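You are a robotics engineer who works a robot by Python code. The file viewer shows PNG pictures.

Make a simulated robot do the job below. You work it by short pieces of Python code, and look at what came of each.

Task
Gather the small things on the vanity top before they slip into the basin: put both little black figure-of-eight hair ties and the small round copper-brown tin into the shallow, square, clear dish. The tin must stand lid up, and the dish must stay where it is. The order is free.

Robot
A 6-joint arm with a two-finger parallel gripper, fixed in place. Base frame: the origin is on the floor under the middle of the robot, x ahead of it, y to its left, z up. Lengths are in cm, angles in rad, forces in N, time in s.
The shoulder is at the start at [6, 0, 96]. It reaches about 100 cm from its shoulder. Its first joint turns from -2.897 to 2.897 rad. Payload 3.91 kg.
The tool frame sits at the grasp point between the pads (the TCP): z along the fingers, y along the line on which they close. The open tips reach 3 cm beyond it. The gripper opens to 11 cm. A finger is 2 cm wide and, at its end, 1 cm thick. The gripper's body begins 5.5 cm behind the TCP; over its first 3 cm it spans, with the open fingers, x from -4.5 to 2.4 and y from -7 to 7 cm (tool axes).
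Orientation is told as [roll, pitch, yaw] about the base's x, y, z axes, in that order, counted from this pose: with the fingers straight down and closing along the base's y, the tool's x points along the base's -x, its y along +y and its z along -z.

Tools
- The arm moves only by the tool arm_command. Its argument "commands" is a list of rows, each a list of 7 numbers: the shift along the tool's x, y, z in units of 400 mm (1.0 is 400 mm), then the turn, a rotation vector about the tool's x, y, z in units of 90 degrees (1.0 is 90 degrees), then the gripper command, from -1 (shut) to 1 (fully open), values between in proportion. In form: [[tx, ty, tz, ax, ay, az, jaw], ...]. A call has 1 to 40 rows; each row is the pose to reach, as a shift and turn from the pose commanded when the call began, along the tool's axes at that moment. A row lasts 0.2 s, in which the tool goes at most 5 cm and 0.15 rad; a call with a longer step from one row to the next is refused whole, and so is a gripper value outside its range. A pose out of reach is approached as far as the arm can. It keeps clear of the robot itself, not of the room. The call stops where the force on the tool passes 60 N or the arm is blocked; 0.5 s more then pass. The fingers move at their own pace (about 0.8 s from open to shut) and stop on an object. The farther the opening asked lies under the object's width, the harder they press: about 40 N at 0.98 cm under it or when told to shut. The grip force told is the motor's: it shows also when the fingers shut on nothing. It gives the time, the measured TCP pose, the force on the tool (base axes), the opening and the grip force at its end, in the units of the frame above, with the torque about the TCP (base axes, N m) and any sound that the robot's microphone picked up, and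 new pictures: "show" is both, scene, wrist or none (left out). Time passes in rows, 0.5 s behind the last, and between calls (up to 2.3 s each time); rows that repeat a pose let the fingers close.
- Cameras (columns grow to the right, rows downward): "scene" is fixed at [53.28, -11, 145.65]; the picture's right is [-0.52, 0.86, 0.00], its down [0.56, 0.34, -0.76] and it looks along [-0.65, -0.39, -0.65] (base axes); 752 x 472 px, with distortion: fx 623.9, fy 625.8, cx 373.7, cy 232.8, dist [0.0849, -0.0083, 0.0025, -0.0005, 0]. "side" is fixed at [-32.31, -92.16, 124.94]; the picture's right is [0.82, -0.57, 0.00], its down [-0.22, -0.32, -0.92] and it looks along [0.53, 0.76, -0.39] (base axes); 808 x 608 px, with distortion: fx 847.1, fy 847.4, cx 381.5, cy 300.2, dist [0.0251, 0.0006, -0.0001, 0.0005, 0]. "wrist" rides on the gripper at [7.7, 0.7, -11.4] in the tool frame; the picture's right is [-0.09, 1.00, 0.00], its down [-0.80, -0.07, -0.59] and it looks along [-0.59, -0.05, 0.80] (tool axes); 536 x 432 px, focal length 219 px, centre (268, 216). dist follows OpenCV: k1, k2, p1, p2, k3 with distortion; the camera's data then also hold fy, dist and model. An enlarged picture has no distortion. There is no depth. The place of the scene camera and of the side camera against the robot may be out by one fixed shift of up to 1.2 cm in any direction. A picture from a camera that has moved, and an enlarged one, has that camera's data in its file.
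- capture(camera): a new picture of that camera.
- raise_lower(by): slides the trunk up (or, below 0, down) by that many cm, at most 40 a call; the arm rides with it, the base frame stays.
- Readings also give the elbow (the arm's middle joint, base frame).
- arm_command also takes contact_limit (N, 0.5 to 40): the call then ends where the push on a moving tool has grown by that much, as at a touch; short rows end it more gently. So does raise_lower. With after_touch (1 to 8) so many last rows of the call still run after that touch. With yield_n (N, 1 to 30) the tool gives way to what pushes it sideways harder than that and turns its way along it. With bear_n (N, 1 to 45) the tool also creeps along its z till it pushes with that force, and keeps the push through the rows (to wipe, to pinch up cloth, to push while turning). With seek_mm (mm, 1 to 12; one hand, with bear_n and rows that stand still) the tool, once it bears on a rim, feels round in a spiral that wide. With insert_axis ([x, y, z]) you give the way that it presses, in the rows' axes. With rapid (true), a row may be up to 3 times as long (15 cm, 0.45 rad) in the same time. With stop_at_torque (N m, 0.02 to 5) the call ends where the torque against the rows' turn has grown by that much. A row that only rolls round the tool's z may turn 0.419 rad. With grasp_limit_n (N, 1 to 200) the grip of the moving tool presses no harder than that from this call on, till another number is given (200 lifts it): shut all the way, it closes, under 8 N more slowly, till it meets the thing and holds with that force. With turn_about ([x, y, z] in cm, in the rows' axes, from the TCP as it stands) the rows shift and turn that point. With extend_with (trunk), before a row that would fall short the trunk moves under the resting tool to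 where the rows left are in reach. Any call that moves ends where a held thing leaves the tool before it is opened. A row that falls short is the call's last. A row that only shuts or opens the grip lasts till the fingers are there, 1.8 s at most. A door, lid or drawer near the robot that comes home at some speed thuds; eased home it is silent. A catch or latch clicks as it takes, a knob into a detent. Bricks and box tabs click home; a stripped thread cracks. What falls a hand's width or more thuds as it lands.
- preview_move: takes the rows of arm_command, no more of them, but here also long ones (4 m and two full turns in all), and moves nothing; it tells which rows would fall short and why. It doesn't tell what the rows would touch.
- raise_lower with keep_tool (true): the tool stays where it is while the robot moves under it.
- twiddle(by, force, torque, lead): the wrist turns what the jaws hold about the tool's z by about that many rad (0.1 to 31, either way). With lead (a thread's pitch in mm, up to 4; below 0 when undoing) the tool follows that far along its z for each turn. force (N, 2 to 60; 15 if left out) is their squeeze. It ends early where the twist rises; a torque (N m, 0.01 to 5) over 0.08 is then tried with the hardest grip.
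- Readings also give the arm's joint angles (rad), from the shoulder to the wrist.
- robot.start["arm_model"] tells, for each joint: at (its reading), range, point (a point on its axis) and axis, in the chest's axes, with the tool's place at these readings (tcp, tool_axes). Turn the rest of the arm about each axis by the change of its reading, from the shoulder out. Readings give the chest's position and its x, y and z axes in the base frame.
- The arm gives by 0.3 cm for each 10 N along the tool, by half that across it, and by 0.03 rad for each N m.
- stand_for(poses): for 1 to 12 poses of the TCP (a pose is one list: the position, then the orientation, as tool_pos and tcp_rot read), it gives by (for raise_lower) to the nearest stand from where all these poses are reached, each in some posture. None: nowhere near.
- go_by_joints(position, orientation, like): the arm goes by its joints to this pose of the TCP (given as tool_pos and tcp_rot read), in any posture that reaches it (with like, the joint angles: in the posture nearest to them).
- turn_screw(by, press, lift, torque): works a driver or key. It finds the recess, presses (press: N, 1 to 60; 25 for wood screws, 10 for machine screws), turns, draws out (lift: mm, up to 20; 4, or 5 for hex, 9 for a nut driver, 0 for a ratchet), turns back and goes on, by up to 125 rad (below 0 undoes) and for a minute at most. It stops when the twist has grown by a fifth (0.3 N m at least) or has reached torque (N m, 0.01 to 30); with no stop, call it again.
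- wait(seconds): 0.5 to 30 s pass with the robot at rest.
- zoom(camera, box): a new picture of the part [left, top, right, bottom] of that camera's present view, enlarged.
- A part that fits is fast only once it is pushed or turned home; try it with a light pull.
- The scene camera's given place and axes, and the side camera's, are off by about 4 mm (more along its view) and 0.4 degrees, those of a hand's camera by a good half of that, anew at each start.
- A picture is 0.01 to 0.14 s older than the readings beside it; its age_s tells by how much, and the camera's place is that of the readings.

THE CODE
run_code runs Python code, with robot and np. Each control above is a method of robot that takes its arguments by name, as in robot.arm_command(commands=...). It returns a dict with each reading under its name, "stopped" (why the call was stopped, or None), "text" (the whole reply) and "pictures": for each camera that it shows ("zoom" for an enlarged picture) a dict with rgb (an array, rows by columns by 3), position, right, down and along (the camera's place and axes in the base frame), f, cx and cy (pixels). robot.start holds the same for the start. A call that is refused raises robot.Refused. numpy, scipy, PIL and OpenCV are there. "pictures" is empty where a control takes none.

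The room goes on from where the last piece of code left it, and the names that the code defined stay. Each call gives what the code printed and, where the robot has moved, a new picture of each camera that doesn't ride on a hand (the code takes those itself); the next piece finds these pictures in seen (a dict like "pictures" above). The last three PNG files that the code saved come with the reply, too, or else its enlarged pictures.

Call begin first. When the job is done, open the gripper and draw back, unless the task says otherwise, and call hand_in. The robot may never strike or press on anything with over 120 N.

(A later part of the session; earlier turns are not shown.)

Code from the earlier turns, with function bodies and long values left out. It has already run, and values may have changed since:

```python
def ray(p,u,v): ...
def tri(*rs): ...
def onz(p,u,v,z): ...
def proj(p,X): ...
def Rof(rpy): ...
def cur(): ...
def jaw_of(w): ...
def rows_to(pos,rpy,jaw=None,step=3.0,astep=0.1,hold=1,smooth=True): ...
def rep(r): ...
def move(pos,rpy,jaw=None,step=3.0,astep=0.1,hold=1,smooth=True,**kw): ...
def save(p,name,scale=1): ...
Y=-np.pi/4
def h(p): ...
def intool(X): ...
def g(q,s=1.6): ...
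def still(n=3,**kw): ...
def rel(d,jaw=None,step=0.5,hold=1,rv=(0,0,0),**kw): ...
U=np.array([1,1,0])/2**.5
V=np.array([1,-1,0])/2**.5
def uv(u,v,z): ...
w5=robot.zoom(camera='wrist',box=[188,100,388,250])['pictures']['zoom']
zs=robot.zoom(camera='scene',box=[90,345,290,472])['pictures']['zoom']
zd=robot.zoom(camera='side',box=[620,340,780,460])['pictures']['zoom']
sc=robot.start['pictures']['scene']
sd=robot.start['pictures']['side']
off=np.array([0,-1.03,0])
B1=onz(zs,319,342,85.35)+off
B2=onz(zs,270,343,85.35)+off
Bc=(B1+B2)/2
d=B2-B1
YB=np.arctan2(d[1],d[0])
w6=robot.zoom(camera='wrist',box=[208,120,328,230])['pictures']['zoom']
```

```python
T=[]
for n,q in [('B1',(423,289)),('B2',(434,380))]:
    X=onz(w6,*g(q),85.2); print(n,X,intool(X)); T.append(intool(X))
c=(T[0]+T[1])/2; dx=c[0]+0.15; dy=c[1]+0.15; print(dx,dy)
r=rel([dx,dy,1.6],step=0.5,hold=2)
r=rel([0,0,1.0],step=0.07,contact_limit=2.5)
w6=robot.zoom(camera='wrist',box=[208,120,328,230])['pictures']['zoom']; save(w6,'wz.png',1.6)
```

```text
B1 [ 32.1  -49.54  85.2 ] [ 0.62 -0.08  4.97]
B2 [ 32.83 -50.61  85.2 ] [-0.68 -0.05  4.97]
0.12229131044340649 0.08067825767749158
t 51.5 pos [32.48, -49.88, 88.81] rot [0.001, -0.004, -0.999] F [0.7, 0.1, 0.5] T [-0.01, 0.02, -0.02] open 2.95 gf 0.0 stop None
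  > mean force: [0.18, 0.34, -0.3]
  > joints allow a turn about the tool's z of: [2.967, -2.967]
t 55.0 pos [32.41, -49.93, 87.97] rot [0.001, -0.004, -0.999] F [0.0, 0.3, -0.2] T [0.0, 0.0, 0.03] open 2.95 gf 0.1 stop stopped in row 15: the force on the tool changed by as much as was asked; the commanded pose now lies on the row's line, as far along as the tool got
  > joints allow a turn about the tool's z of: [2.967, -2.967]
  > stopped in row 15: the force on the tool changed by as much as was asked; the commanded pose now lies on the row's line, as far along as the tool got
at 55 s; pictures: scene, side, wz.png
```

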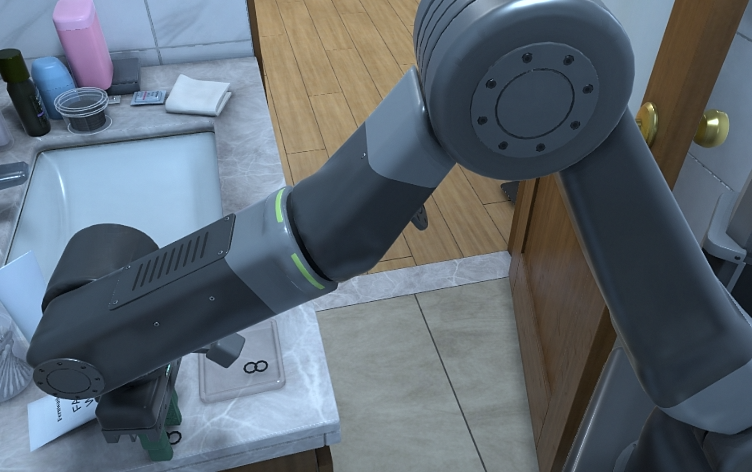

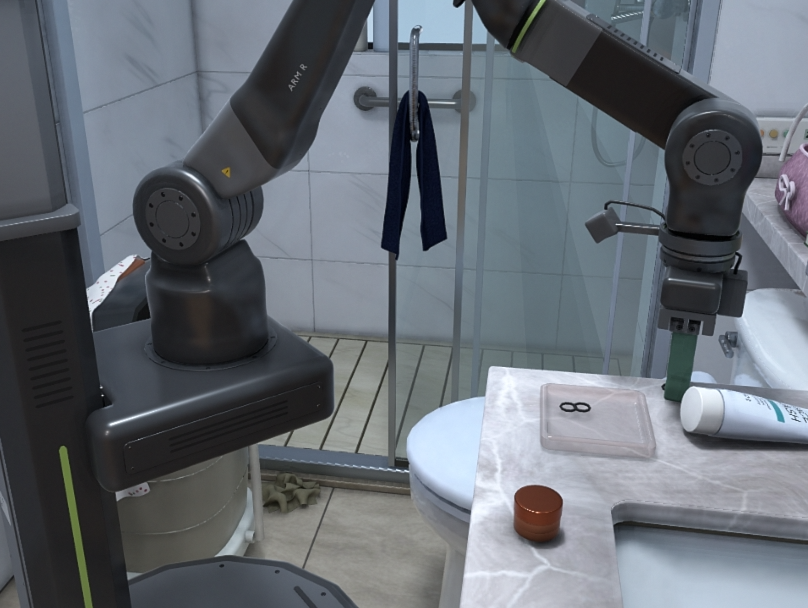

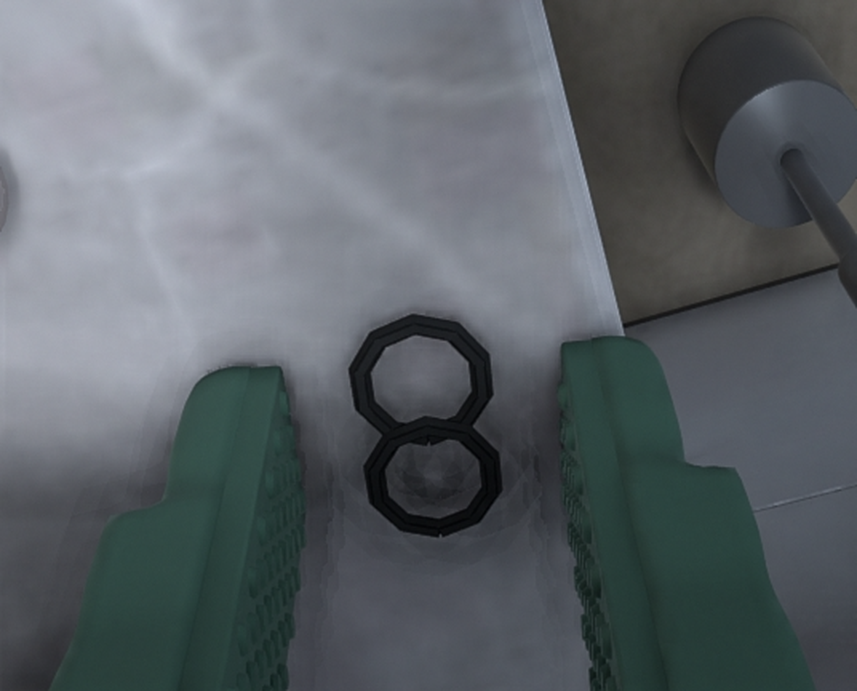

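```python
r=rel([0,0,-0.01],jaw=-1,hold=9,grasp_limit_n=7)
if 1.3<r['opening']<1.8:
    r=rel([0,0,-0.5],step=0.15,hold=0)
    r=rel([0,0,-3.0],step=0.6,hold=2)
w6=robot.zoom(camera='wrist',box=[208,120,328,230])['pictures']['zoom']; save(w6,'wz.png',1.6)
```

```text
t 58.7 pos [32.59, -49.87, 88.07] rot [0.001, -0.006, -0.997] F [-0.2, -0.5, 0.0] T [0.04, 0.01, 0.0] open 1.55 gf 9.4 stop None
  > mean force: [-0.09, 0.0, 0.03]
  > joints allow a turn about the tool's z of: [2.967, -2.967]
t 60.0 pos [32.5, -49.86, 88.41] rot [0.001, -0.006, -0.997] F [-0.4, -0.8, -0.3] T [0.01, -0.01, -0.03] open 1.55 gf 9.5 stop None
  > joints allow a turn about the tool's z of: [2.967, -2.967]
t 61.5 pos [32.41, -50.0, 91.36] rot [0.001, -0.006, -0.997] F [-0.1, -0.1, 0.0] T [-0.02, 0.0, 0.03] open 1.55 gf 10.1 stop None
  > mean force: [0.21, -0.18, -0.25]
  > joints allow a turn about the tool's z of: [2.967, -2.967]
at 62 s; pictures: scene, side, wz.png
```

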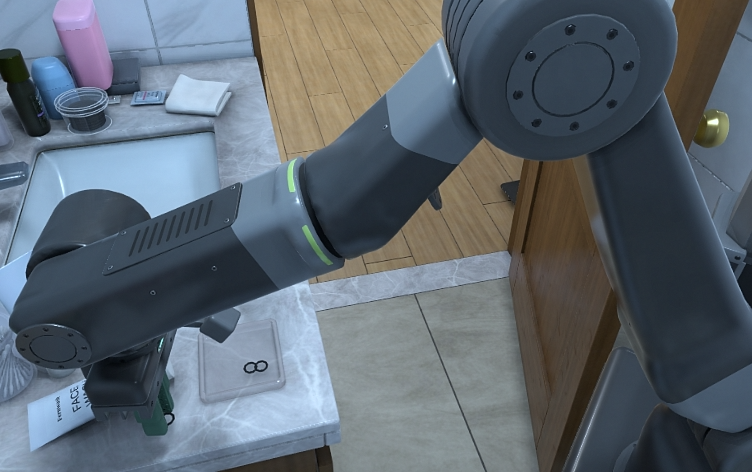

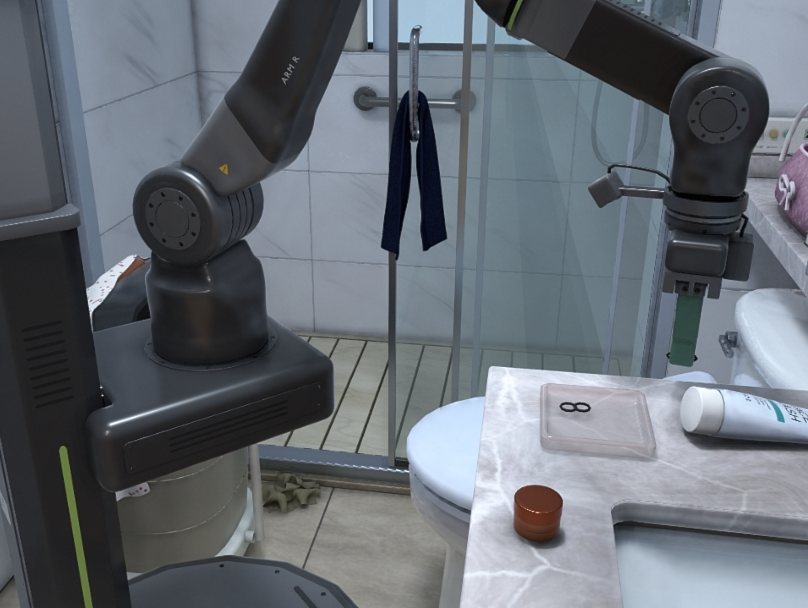

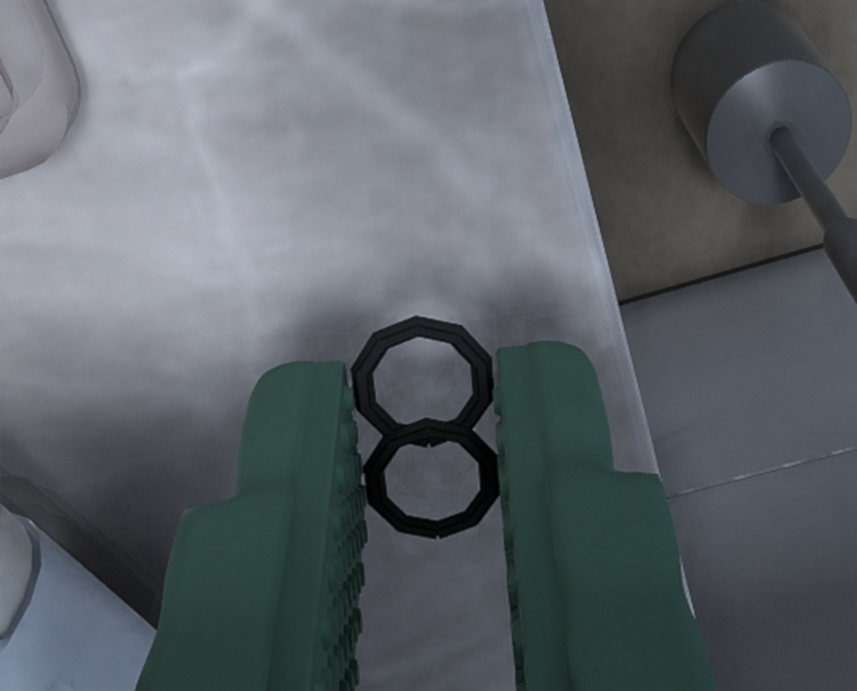

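```python
r=move(uv(-18.85,52.0,91.5),[0,0,Y],step=1.0,hold=3)
r=move(uv(-18.85,52.0,89.5),[0,0,Y],step=0.6,hold=2)
p,_=cur(); print(p@U,p@V)
w5=robot.zoom(camera='wrist',box=[178,100,358,245])['pictures']['zoom']; save(w5,'wz.png',1.6)
zd=robot.zoom(camera='side',box=[500,350,680,480])['pictures']['zoom']; save(zd,'zd.png')
```

```text
t 64.6 pos [23.59, -50.01, 91.56] rot [-0.004, 0.003, -0.793] F [0.2, 0.3, -0.1] T [0.01, -0.01, 0.04] open 1.55 gf 9.3 stop None
  > mean force: [0.13, -0.11, 0.29]
  > joints allow a turn about the tool's z of: [3.316, -2.618]
t 66.3 pos [23.27, -50.04, 89.6] rot [-0.003, 0.002, -0.783] F [0.0, -0.1, -0.7] T [-0.01, 0.0, 0.01] open 1.55 gf 9.9 stop None
  > mean force: [0.13, -0.06, 0.18]
  > joints allow a turn about the tool's z of: [3.316, -2.618]
-18.929248532363875 51.83799812878579
at 66 s; pictures: scene, side, wz.png, zd.png
```

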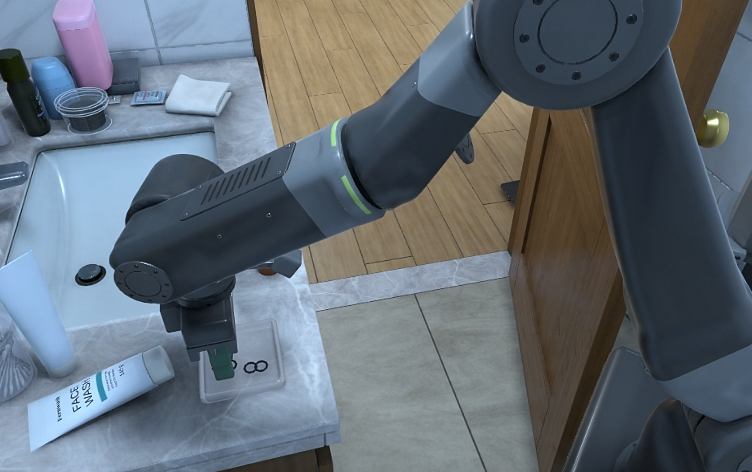

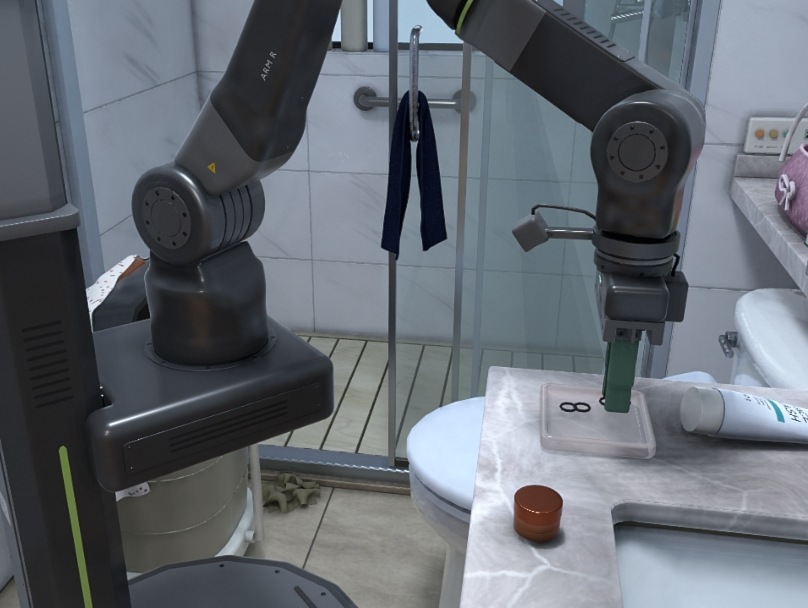

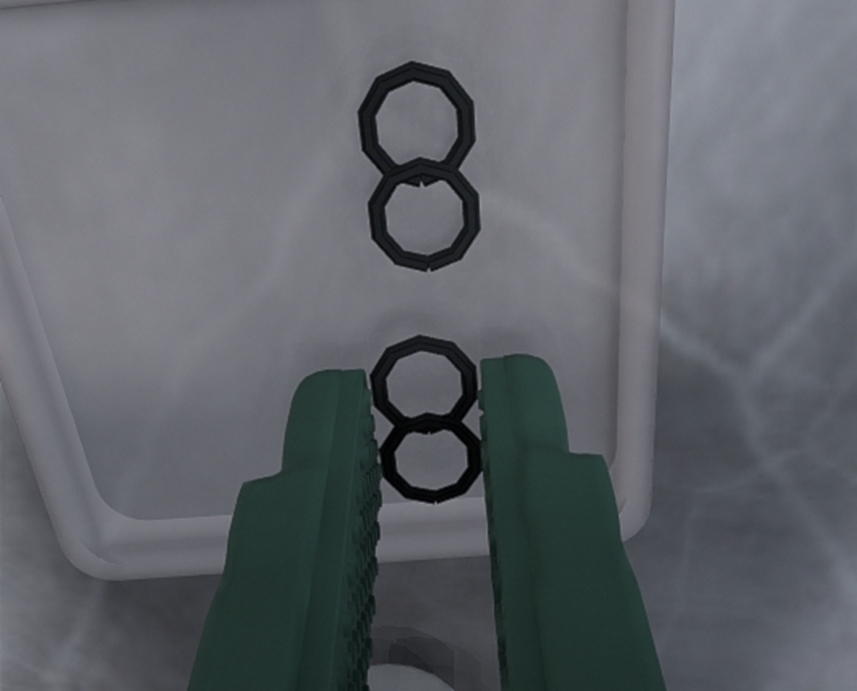

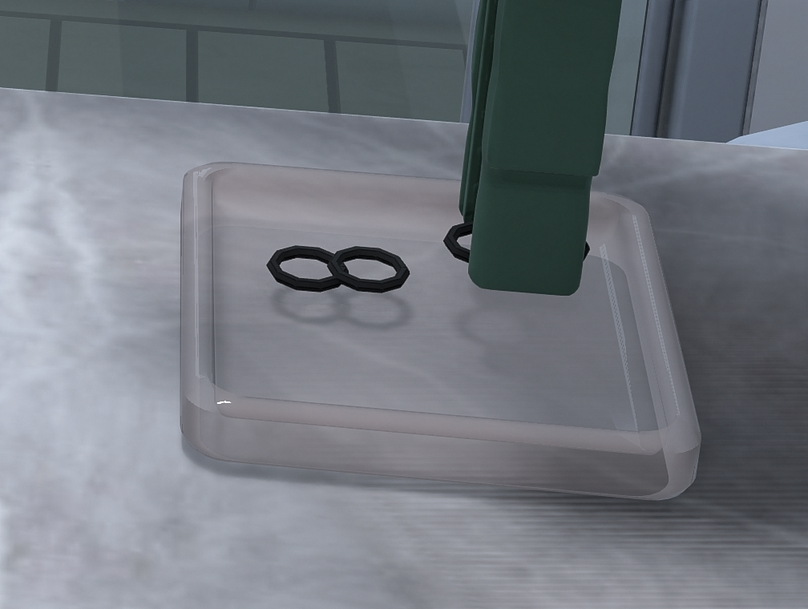

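```python
r=rel([0,0,1.4],step=0.07,contact_limit=2.5)
p,_=cur()
if p[2]<88.75:
    r=rel([0,0,-0.05],jaw=jaw_of(2.3),hold=5)
    r=rel([0,0,-0.6],step=0.2,hold=0)
    r=rel([0,0,-6.4],step=1.0,hold=2)
w5=robot.capture(camera='wrist')['pictures']['wrist']; save(w5,'w.png',2)
zd=robot.zoom(camera='side',box=[460,350,680,560])['pictures']['zoom']; save(zd,'zd.png')
```

```text
t 70.1 pos [23.12, -49.99, 88.61] rot [-0.003, 0.002, -0.783] F [0.1, 0.3, 0.0] T [-0.04, -0.02, -0.02] open 1.55 gf 10.1 stop stopped in row 17: the force on the tool changed by as much as was asked; the commanded pose now lies on the row's line, as far along as the tool got
  > joints allow a turn about the tool's z of: [3.316, -2.618]
  > stopped in row 17: the force on the tool changed by as much as was asked; the commanded pose now lies on the row's line, as far along as the tool got
t 71.9 pos [23.5, -50.19, 88.54] rot [-0.003, 0.002, -0.783] F [0.1, -0.2, -0.6] T [0.02, 0.02, 0.02] open 2.34 gf 0.0 stop None
  > mean force: [0.19, -0.21, -0.04]
  > joints allow a turn about the tool's z of: [3.316, -2.618]
t 72.9 pos [23.26, -50.15, 89.23] rot [-0.001, 0.003, -0.783] F [-1.1, 0.4, 0.1] T [0.02, 0.03, 0.01] open 2.34 gf 0.1 stop None
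  > joints allow a turn about the tool's z of: [3.316, -2.618]
t 74.7 pos [23.3, -50.05, 95.52] rot [-0.003, 0.002, -0.783] F [-0.3, -0.2, -0.7] T [0.01, 0.0, -0.02] open 2.34 gf 0.1 stop None
  > mean force: [0.12, 0.24, -0.33]
  > joints allow a turn about the tool's z of: [3.316, -2.618]
at 75 s; pictures: scene, side, w.png, zd.png
```

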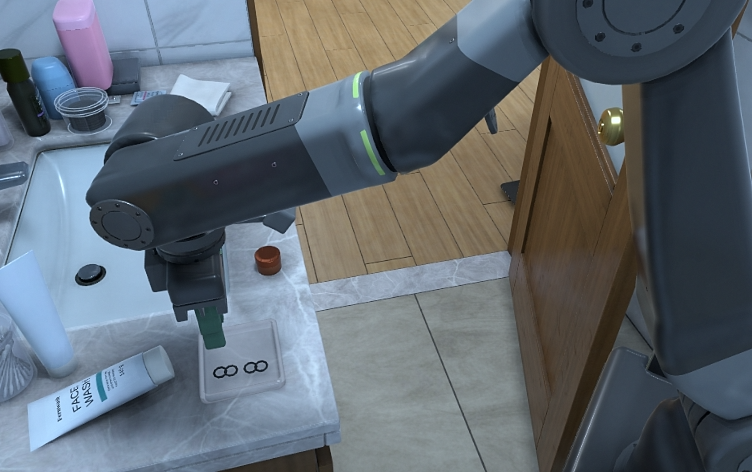

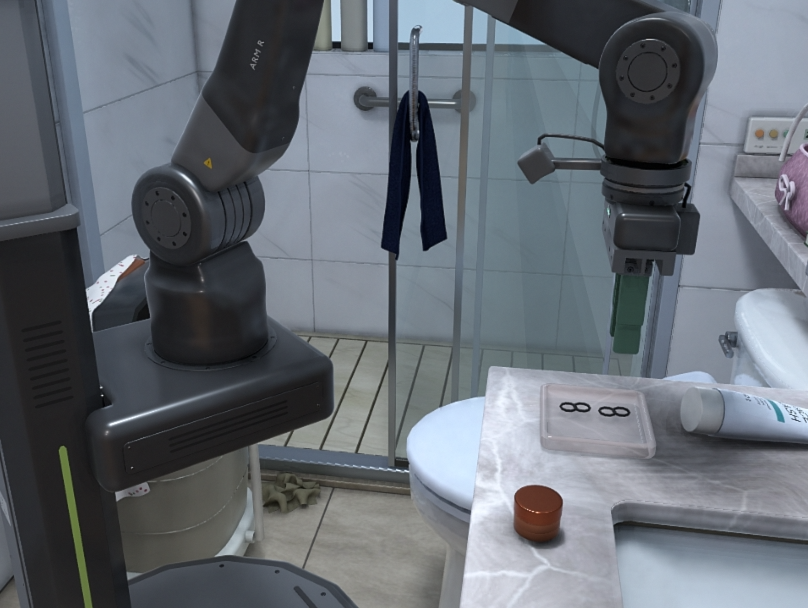

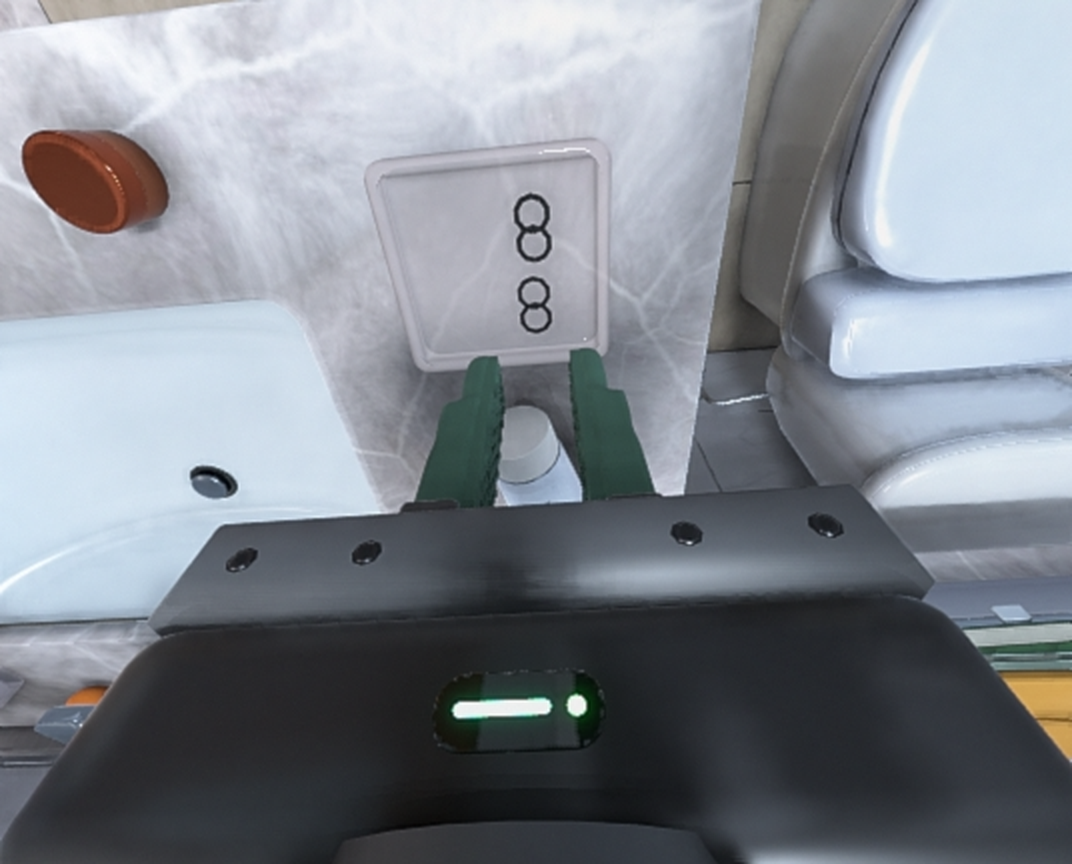

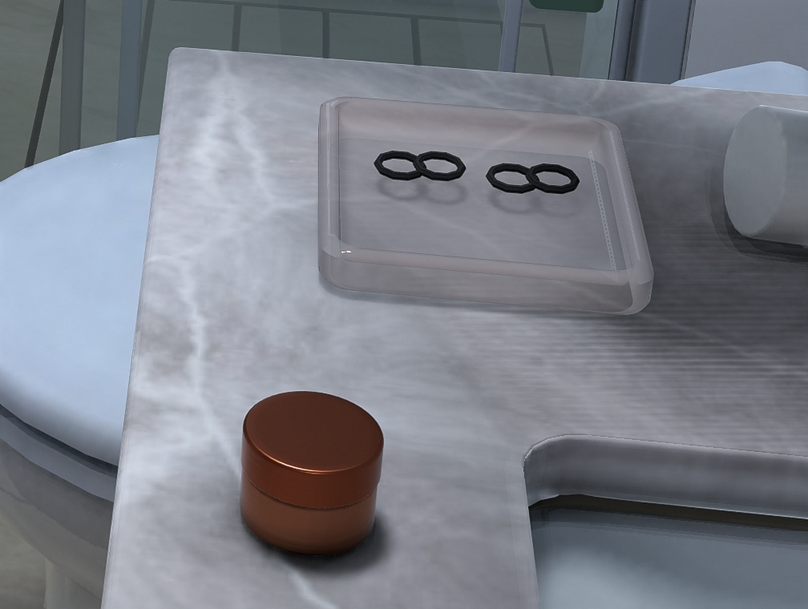

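```python
YT=-3*np.pi/4
print(robot.preview_move(commands=rows_to([6.3,-57.4,96],[0,0,YT]))['text'])
r=move([6.3,-57.4,96],[0,0,YT],jaw=jaw_of(6.0),step=2,hold=3)
r=move([6.3,-57.4,92.5],[0,0,YT],step=1,hold=3)
w7=robot.zoom(camera='wrist',box=[188,110,348,250])['pictures']['zoom']; save(w7,'wz.png',1.6)
```

```text
every row is in reach
t 80.4 pos [6.27, -57.77, 96.03] rot [0.002, 0.003, -2.355] F [-0.9, 0.4, -0.2] T [0.01, 0.02, 0.02] open 6.03 gf 0.0 stop None
  > mean force: [-0.14, -0.08, 0.09]
  > joints allow a turn about the tool's z of: [2.094, -3.84]
t 82.3 pos [6.33, -57.25, 92.48] rot [0.002, 0.001, -2.355] F [0.9, -0.1, -0.6] T [-0.03, -0.04, -0.01] open 6.03 gf 0.0 stop None
  > mean force: [0.15, 0.24, 0.08]
  > joints allow a turn about the tool's z of: [2.094, -3.84]
at 82 s; pictures: scene, side, wz.png
```

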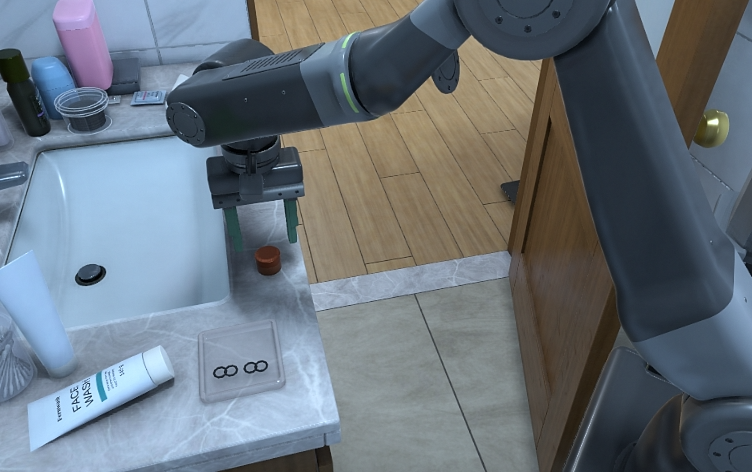

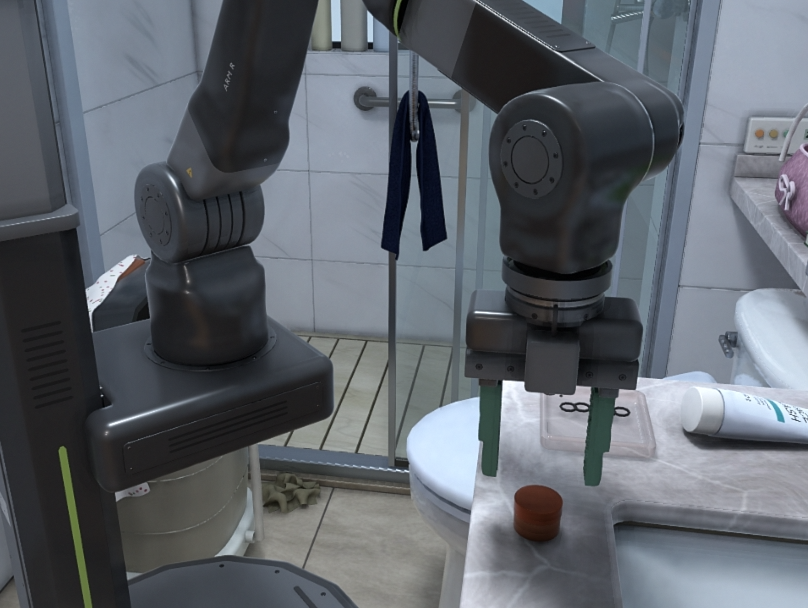

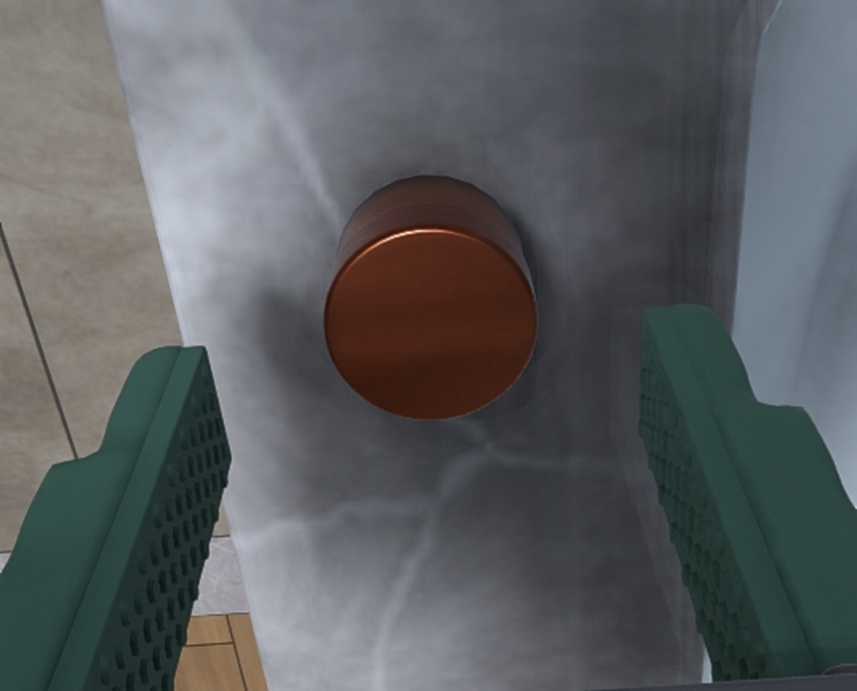

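```python
P=np.array([intool(onz(w7,*g(q),87.6)) for q in [(325,322),(538,320),(428,228),(437,420)]]); print(P)
cx=(P[2,0]+P[3,0])/2; cy=(P[0,1]+P[1,1])/2; print(cx,cy)
r=rel([cx+0.15,cy+0.12,1.0],step=0.5,hold=1)
r=rel([0,0,3.0],step=0.4,hold=2,contact_limit=4)
w8=robot.zoom(camera='wrist',box=[188,110,348,250])['pictures']['zoom']; save(w8,'wz0.png',1.6)
if r['stopped'] is None:
    r=rel([0,0,0],jaw=-1,hold=9,grasp_limit_n=7.5)
w8=robot.zoom(camera='wrist',box=[188,110,348,250])['pictures']['zoom']; save(w8,'wz.png',1.6)
zd=robot.zoom(camera='side',box=[470,450,620,562])['pictures']['zoom']; save(zd,'zd.png')
```

```text
[[ 0.01 -1.78  4.88]
 [-0.26  1.75  4.88]
 [ 1.47  0.06  4.88]
 [-2.04 -0.08  4.88]]
-0.2821558171796127 -0.01920449005621294
t 83.4 pos [6.38, -57.31, 91.53] rot [0.004, 0.001, -2.355] F [-0.1, 0.5, -0.4] T [0.0, -0.02, -0.02] open 6.03 gf 0.1 stop None
  > joints allow a turn about the tool's z of: [2.094, -3.84]
t 85.6 pos [6.32, -57.34, 88.47] rot [0.002, 0.001, -2.355] F [0.1, -0.4, -0.5] T [-0.01, 0.0, 0.03] open 6.03 gf 0.0 stop None
  > mean force: [-0.28, -0.01, -0.81]
  > joints allow a turn about the tool's z of: [2.094, -3.84]
t 89.8 pos [6.27, -57.35, 88.51] rot [-0.003, 0.002, -2.352] F [0.9, 0.1, 2.8] T [-0.03, 0.01, -0.02] open 3.51 gf 10.2 stop None
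  > mean force: [0.21, -0.04, 0.99]
  > joints allow a turn about the tool's z of: [2.094, -3.84]
at 90 s; pictures: scene, side, wz0.png, wz.png, zd.png
```

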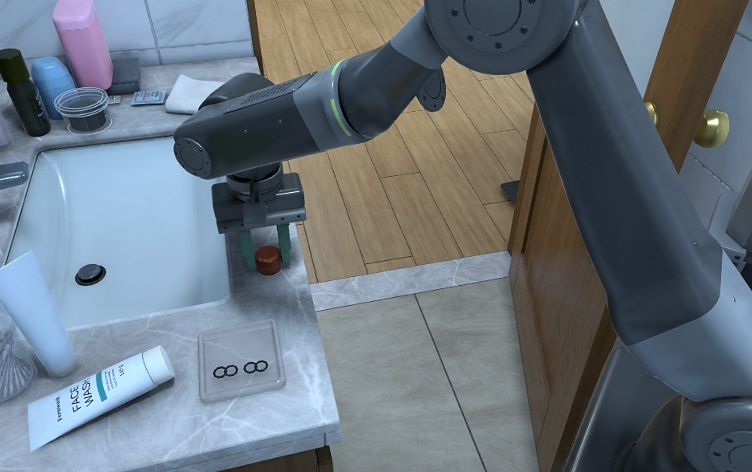

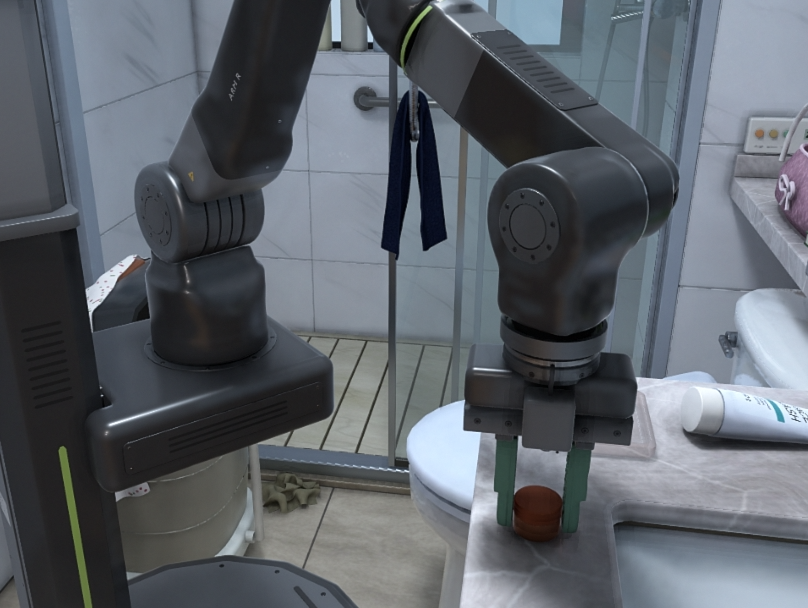

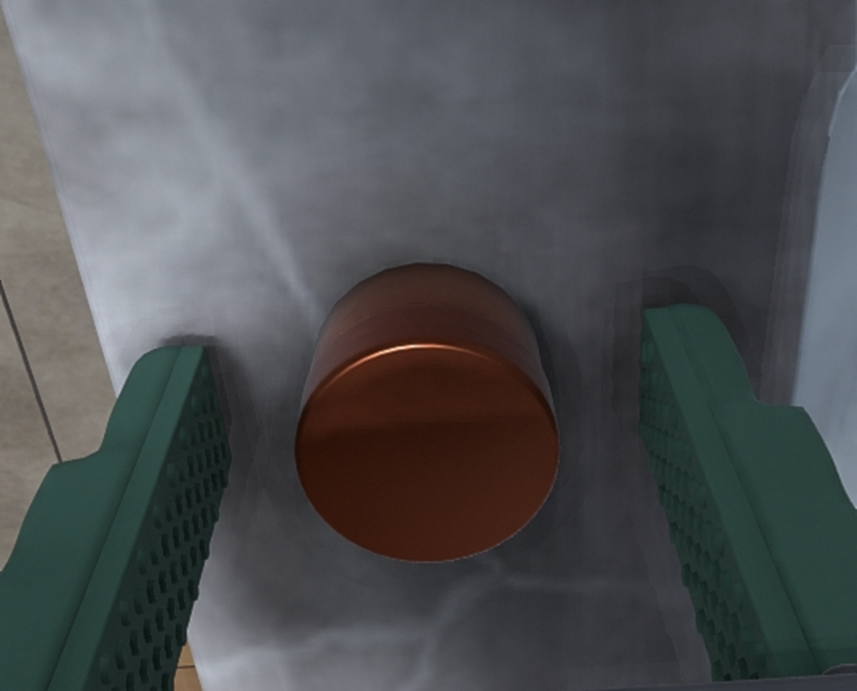

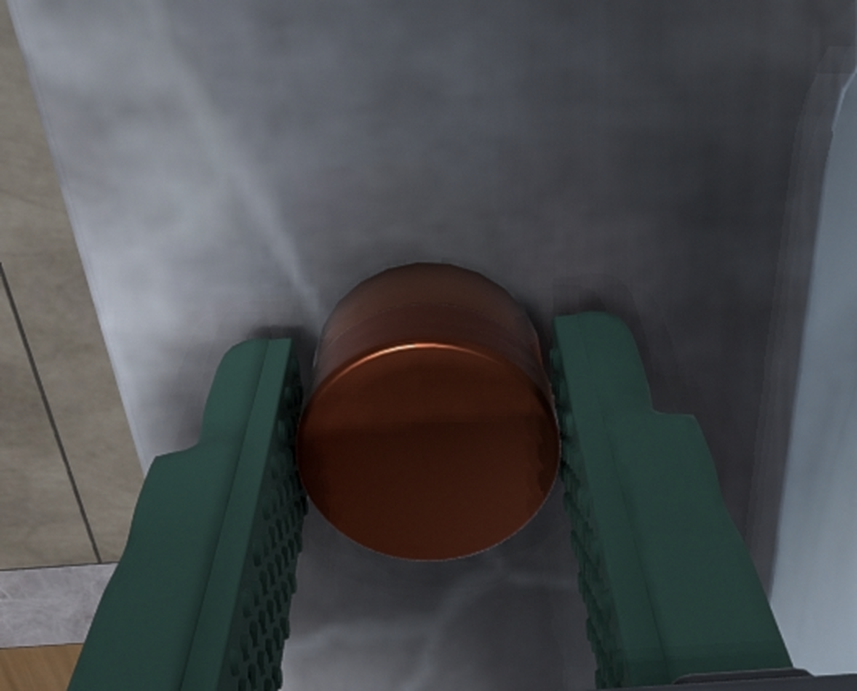

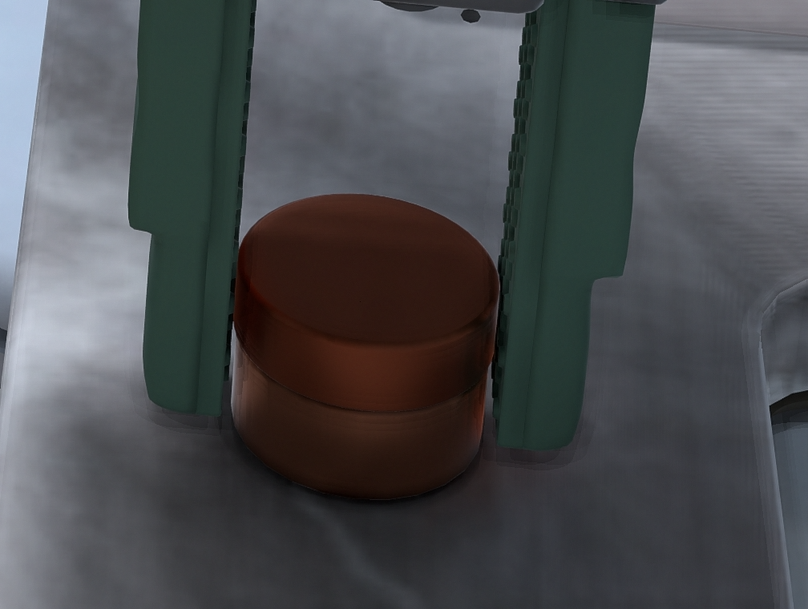

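```python
r=rel([0,0,-0.6],step=0.15,hold=1)
zd=robot.zoom(camera='side',box=[470,450,620,562])['pictures']['zoom']; save(zd,'zd.png')
```

```text
t 91.1 pos [6.36, -57.29, 89.06] rot [-0.003, 0.002, -2.352] F [0.0, -0.7, -0.8] T [0.02, 0.0, -0.02] open 3.51 gf 10.5 stop None
  > joints allow a turn about the tool's z of: [2.094, -3.84]
at 91 s; pictures: scene, side, zd.png
```

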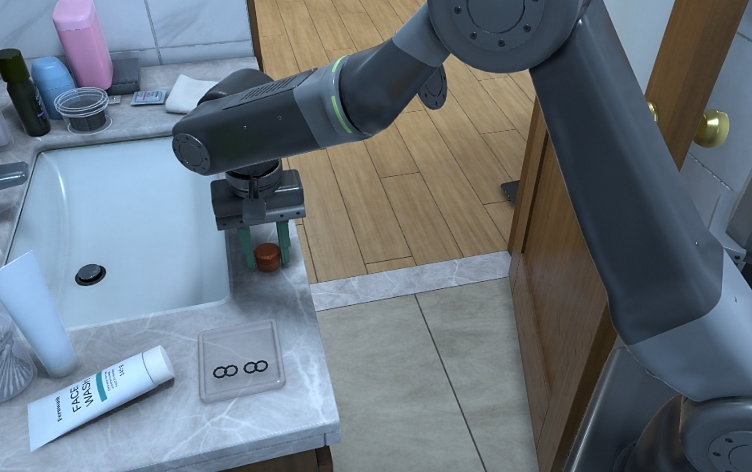

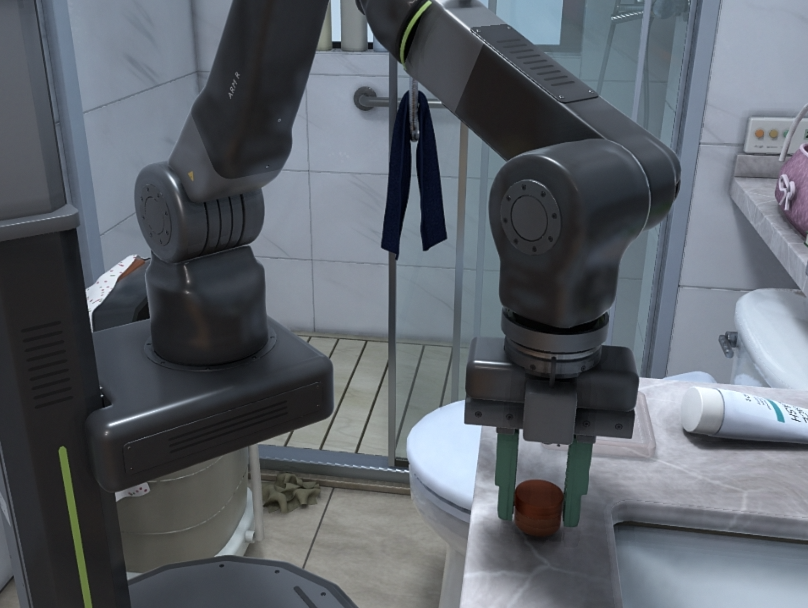

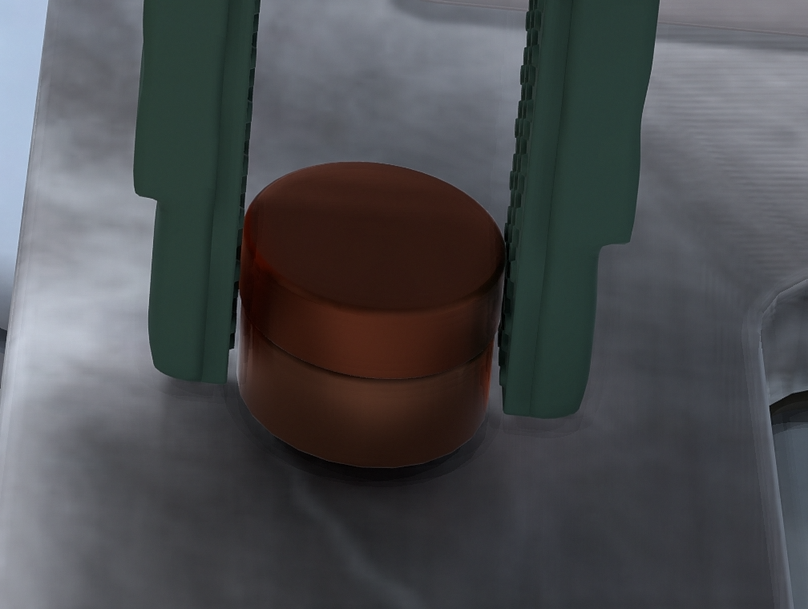

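```python
r=rel([0,0,-3.4],step=0.7,hold=2)
r=move(uv(-22.15,50.1,92.5),[0,0,YT],step=1.2,hold=3)
r=move(uv(-22.15,50.1,90.2),[0,0,YT],step=0.6,hold=2)
p,_=cur(); print(p@U,p@V)
w8=robot.zoom(camera='wrist',box=[178,100,358,245])['pictures']['zoom']; save(w8,'wz.png',1.6)
zd=robot.zoom(camera='side',box=[500,350,680,480])['pictures']['zoom']; save(zd,'zd.png')
zs=robot.zoom(camera='scene',box=[160,300,330,420])['pictures']['zoom']; save(zs,'zs.png')
```

```text
t 92.6 pos [6.25, -57.3, 92.65] rot [-0.003, 0.002, -2.352] F [-0.8, 0.7, -0.2] T [-0.02, 0.02, -0.01] open 3.51 gf 10.9 stop None
  > mean force: [0.21, 0.03, -0.2]
  > joints allow a turn about the tool's z of: [2.094, -3.84]
t 96.7 pos [19.85, -51.31, 92.38] rot [0.003, -0.002, -2.361] F [0.7, -0.3, -0.8] T [0.01, -0.04, -0.02] open 3.51 gf 10.1 stop None
  > mean force: [0.47, 0.17, -0.22]
  > joints allow a turn about the tool's z of: [1.745, -4.189]
t 98.4 pos [19.76, -50.96, 90.04] rot [0.004, 0.0, -2.353] F [-0.6, -0.3, 0.4] T [0.0, 0.02, 0.0] open 3.51 gf 10.6 stop None
  > mean force: [0.14, 0.22, -0.35]
  > joints allow a turn about the tool's z of: [1.745, -4.189]
-22.061731573020282 50.006591565512636
at 98 s; pictures: scene, side, wz.png, zd.png, zs.png
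```

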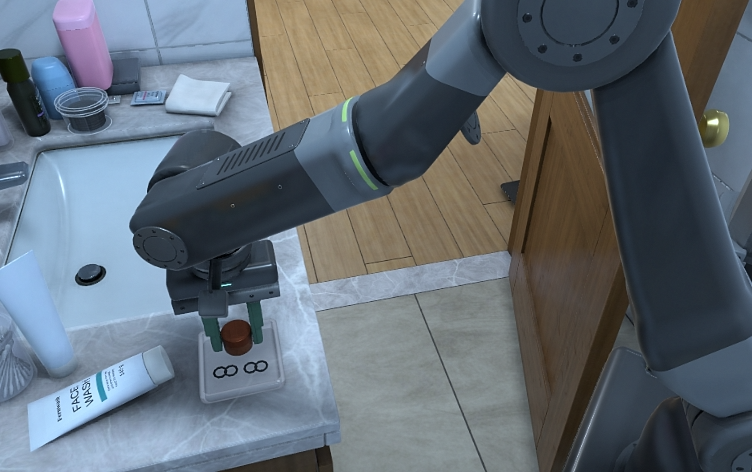

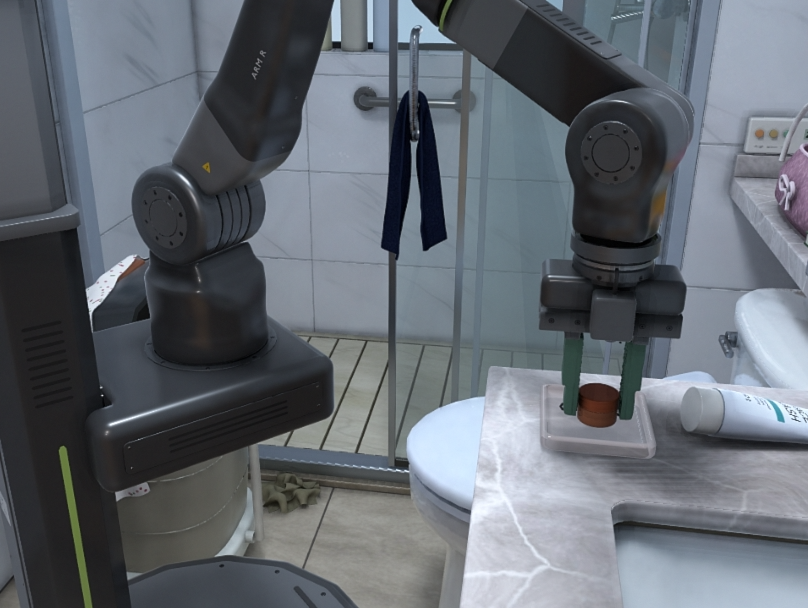

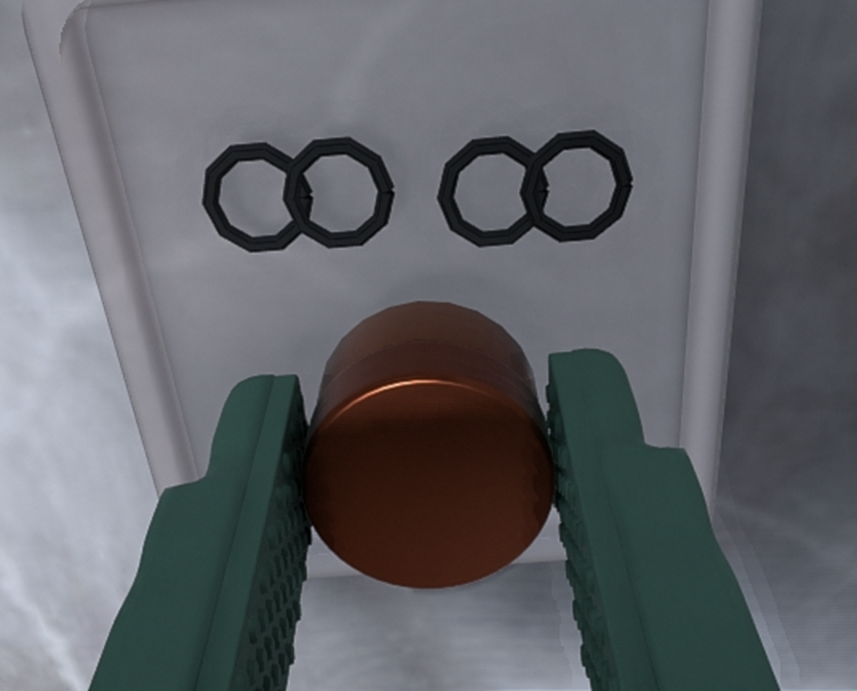

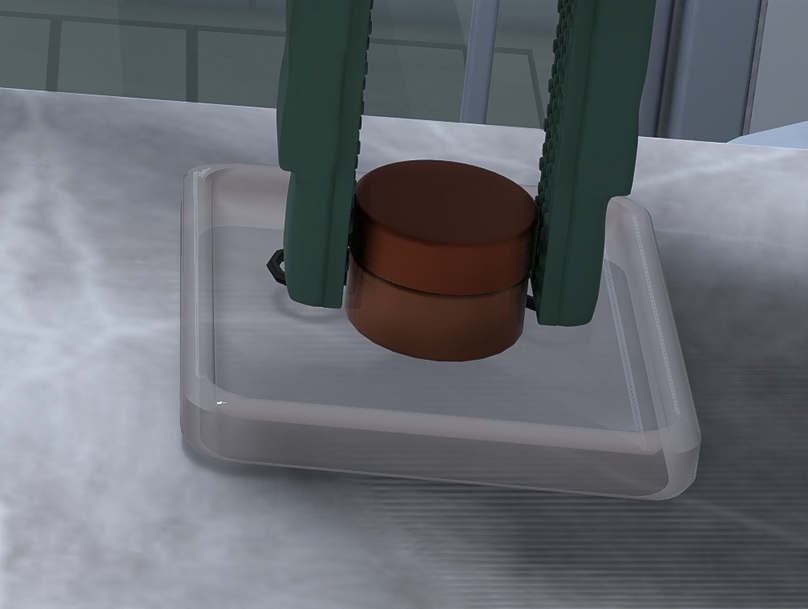

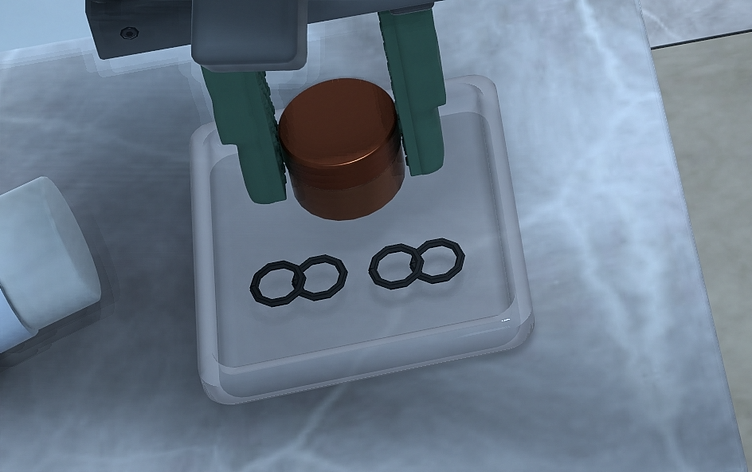

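```python
r=rel([-0.1,0,0.2],step=0.2,hold=1)
r=rel([0,0,1.2],step=0.07,contact_limit=3)
p,_=cur()
if p[2]<89.3:
    r=rel([0,0,0],jaw=jaw_of(4.5),hold=6)
    r=rel([0,0,-0.8],step=0.25,hold=0)
    r=rel([0,0,-6.4],step=0.8,hold=2)
w8=robot.zoom(camera='wrist',box=[178,100,358,245])['pictures']['zoom']; save(w8,'wz.png',1.6)
zd=robot.zoom(camera='side',box=[500,350,680,480])['pictures']['zoom']; save(zd,'zd.png')
```

```text
t 99.2 pos [19.89, -51.02, 89.87] rot [0.004, 0.001, -2.353] F [-0.9, 0.7, 0.4] T [-0.01, 0.03, 0.01] open 3.51 gf 10.5 stop None
  > joints allow a turn about the tool's z of: [1.745, -4.189]
t 103.0 pos [19.74, -50.96, 89.08] rot [0.004, 0.001, -2.353] F [0.1, 0.4, -0.2] T [0.0, -0.01, 0.02] open 3.51 gf 10.8 stop stopped in row 17: the force on the tool changed by as much as was asked; the commanded pose now lies on the row's line, as far along as the tool got
  > joints allow a turn about the tool's z of: [1.745, -4.189]
  > stopped in row 17: the force on the tool changed by as much as was asked; the commanded pose now lies on the row's line, as far along as the tool got
t 104.8 pos [19.75, -50.97, 88.97] rot [0.004, 0.001, -2.353] F [0.1, 0.1, -0.4] T [-0.01, -0.02, 0.03] open 4.52 gf 0.1 stop None
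  > mean force: [0.04, -0.16, 0.13]
  > joints allow a turn about the tool's z of: [1.745, -4.189]
t 106.1 pos [19.78, -50.82, 89.8] rot [0.004, 0.001, -2.353] F [-0.3, -0.2, -0.4] T [0.0, 0.0, -0.02] open 4.52 gf 0.0 stop None
  > joints allow a turn about the tool's z of: [1.745, -4.189]
t 108.3 pos [19.79, -50.8, 96.21] rot [0.004, 0.001, -2.353] F [-0.7, -0.1, -0.4] T [-0.01, -0.02, 0.02] open 4.52 gf 0.0 stop None
  > mean force: [0.05, 0.3, 0.21]
  > joints allow a turn about the tool's z of: [1.745, -4.189]
at 108 s; pictures: scene, side, wz.png, zd.png
```

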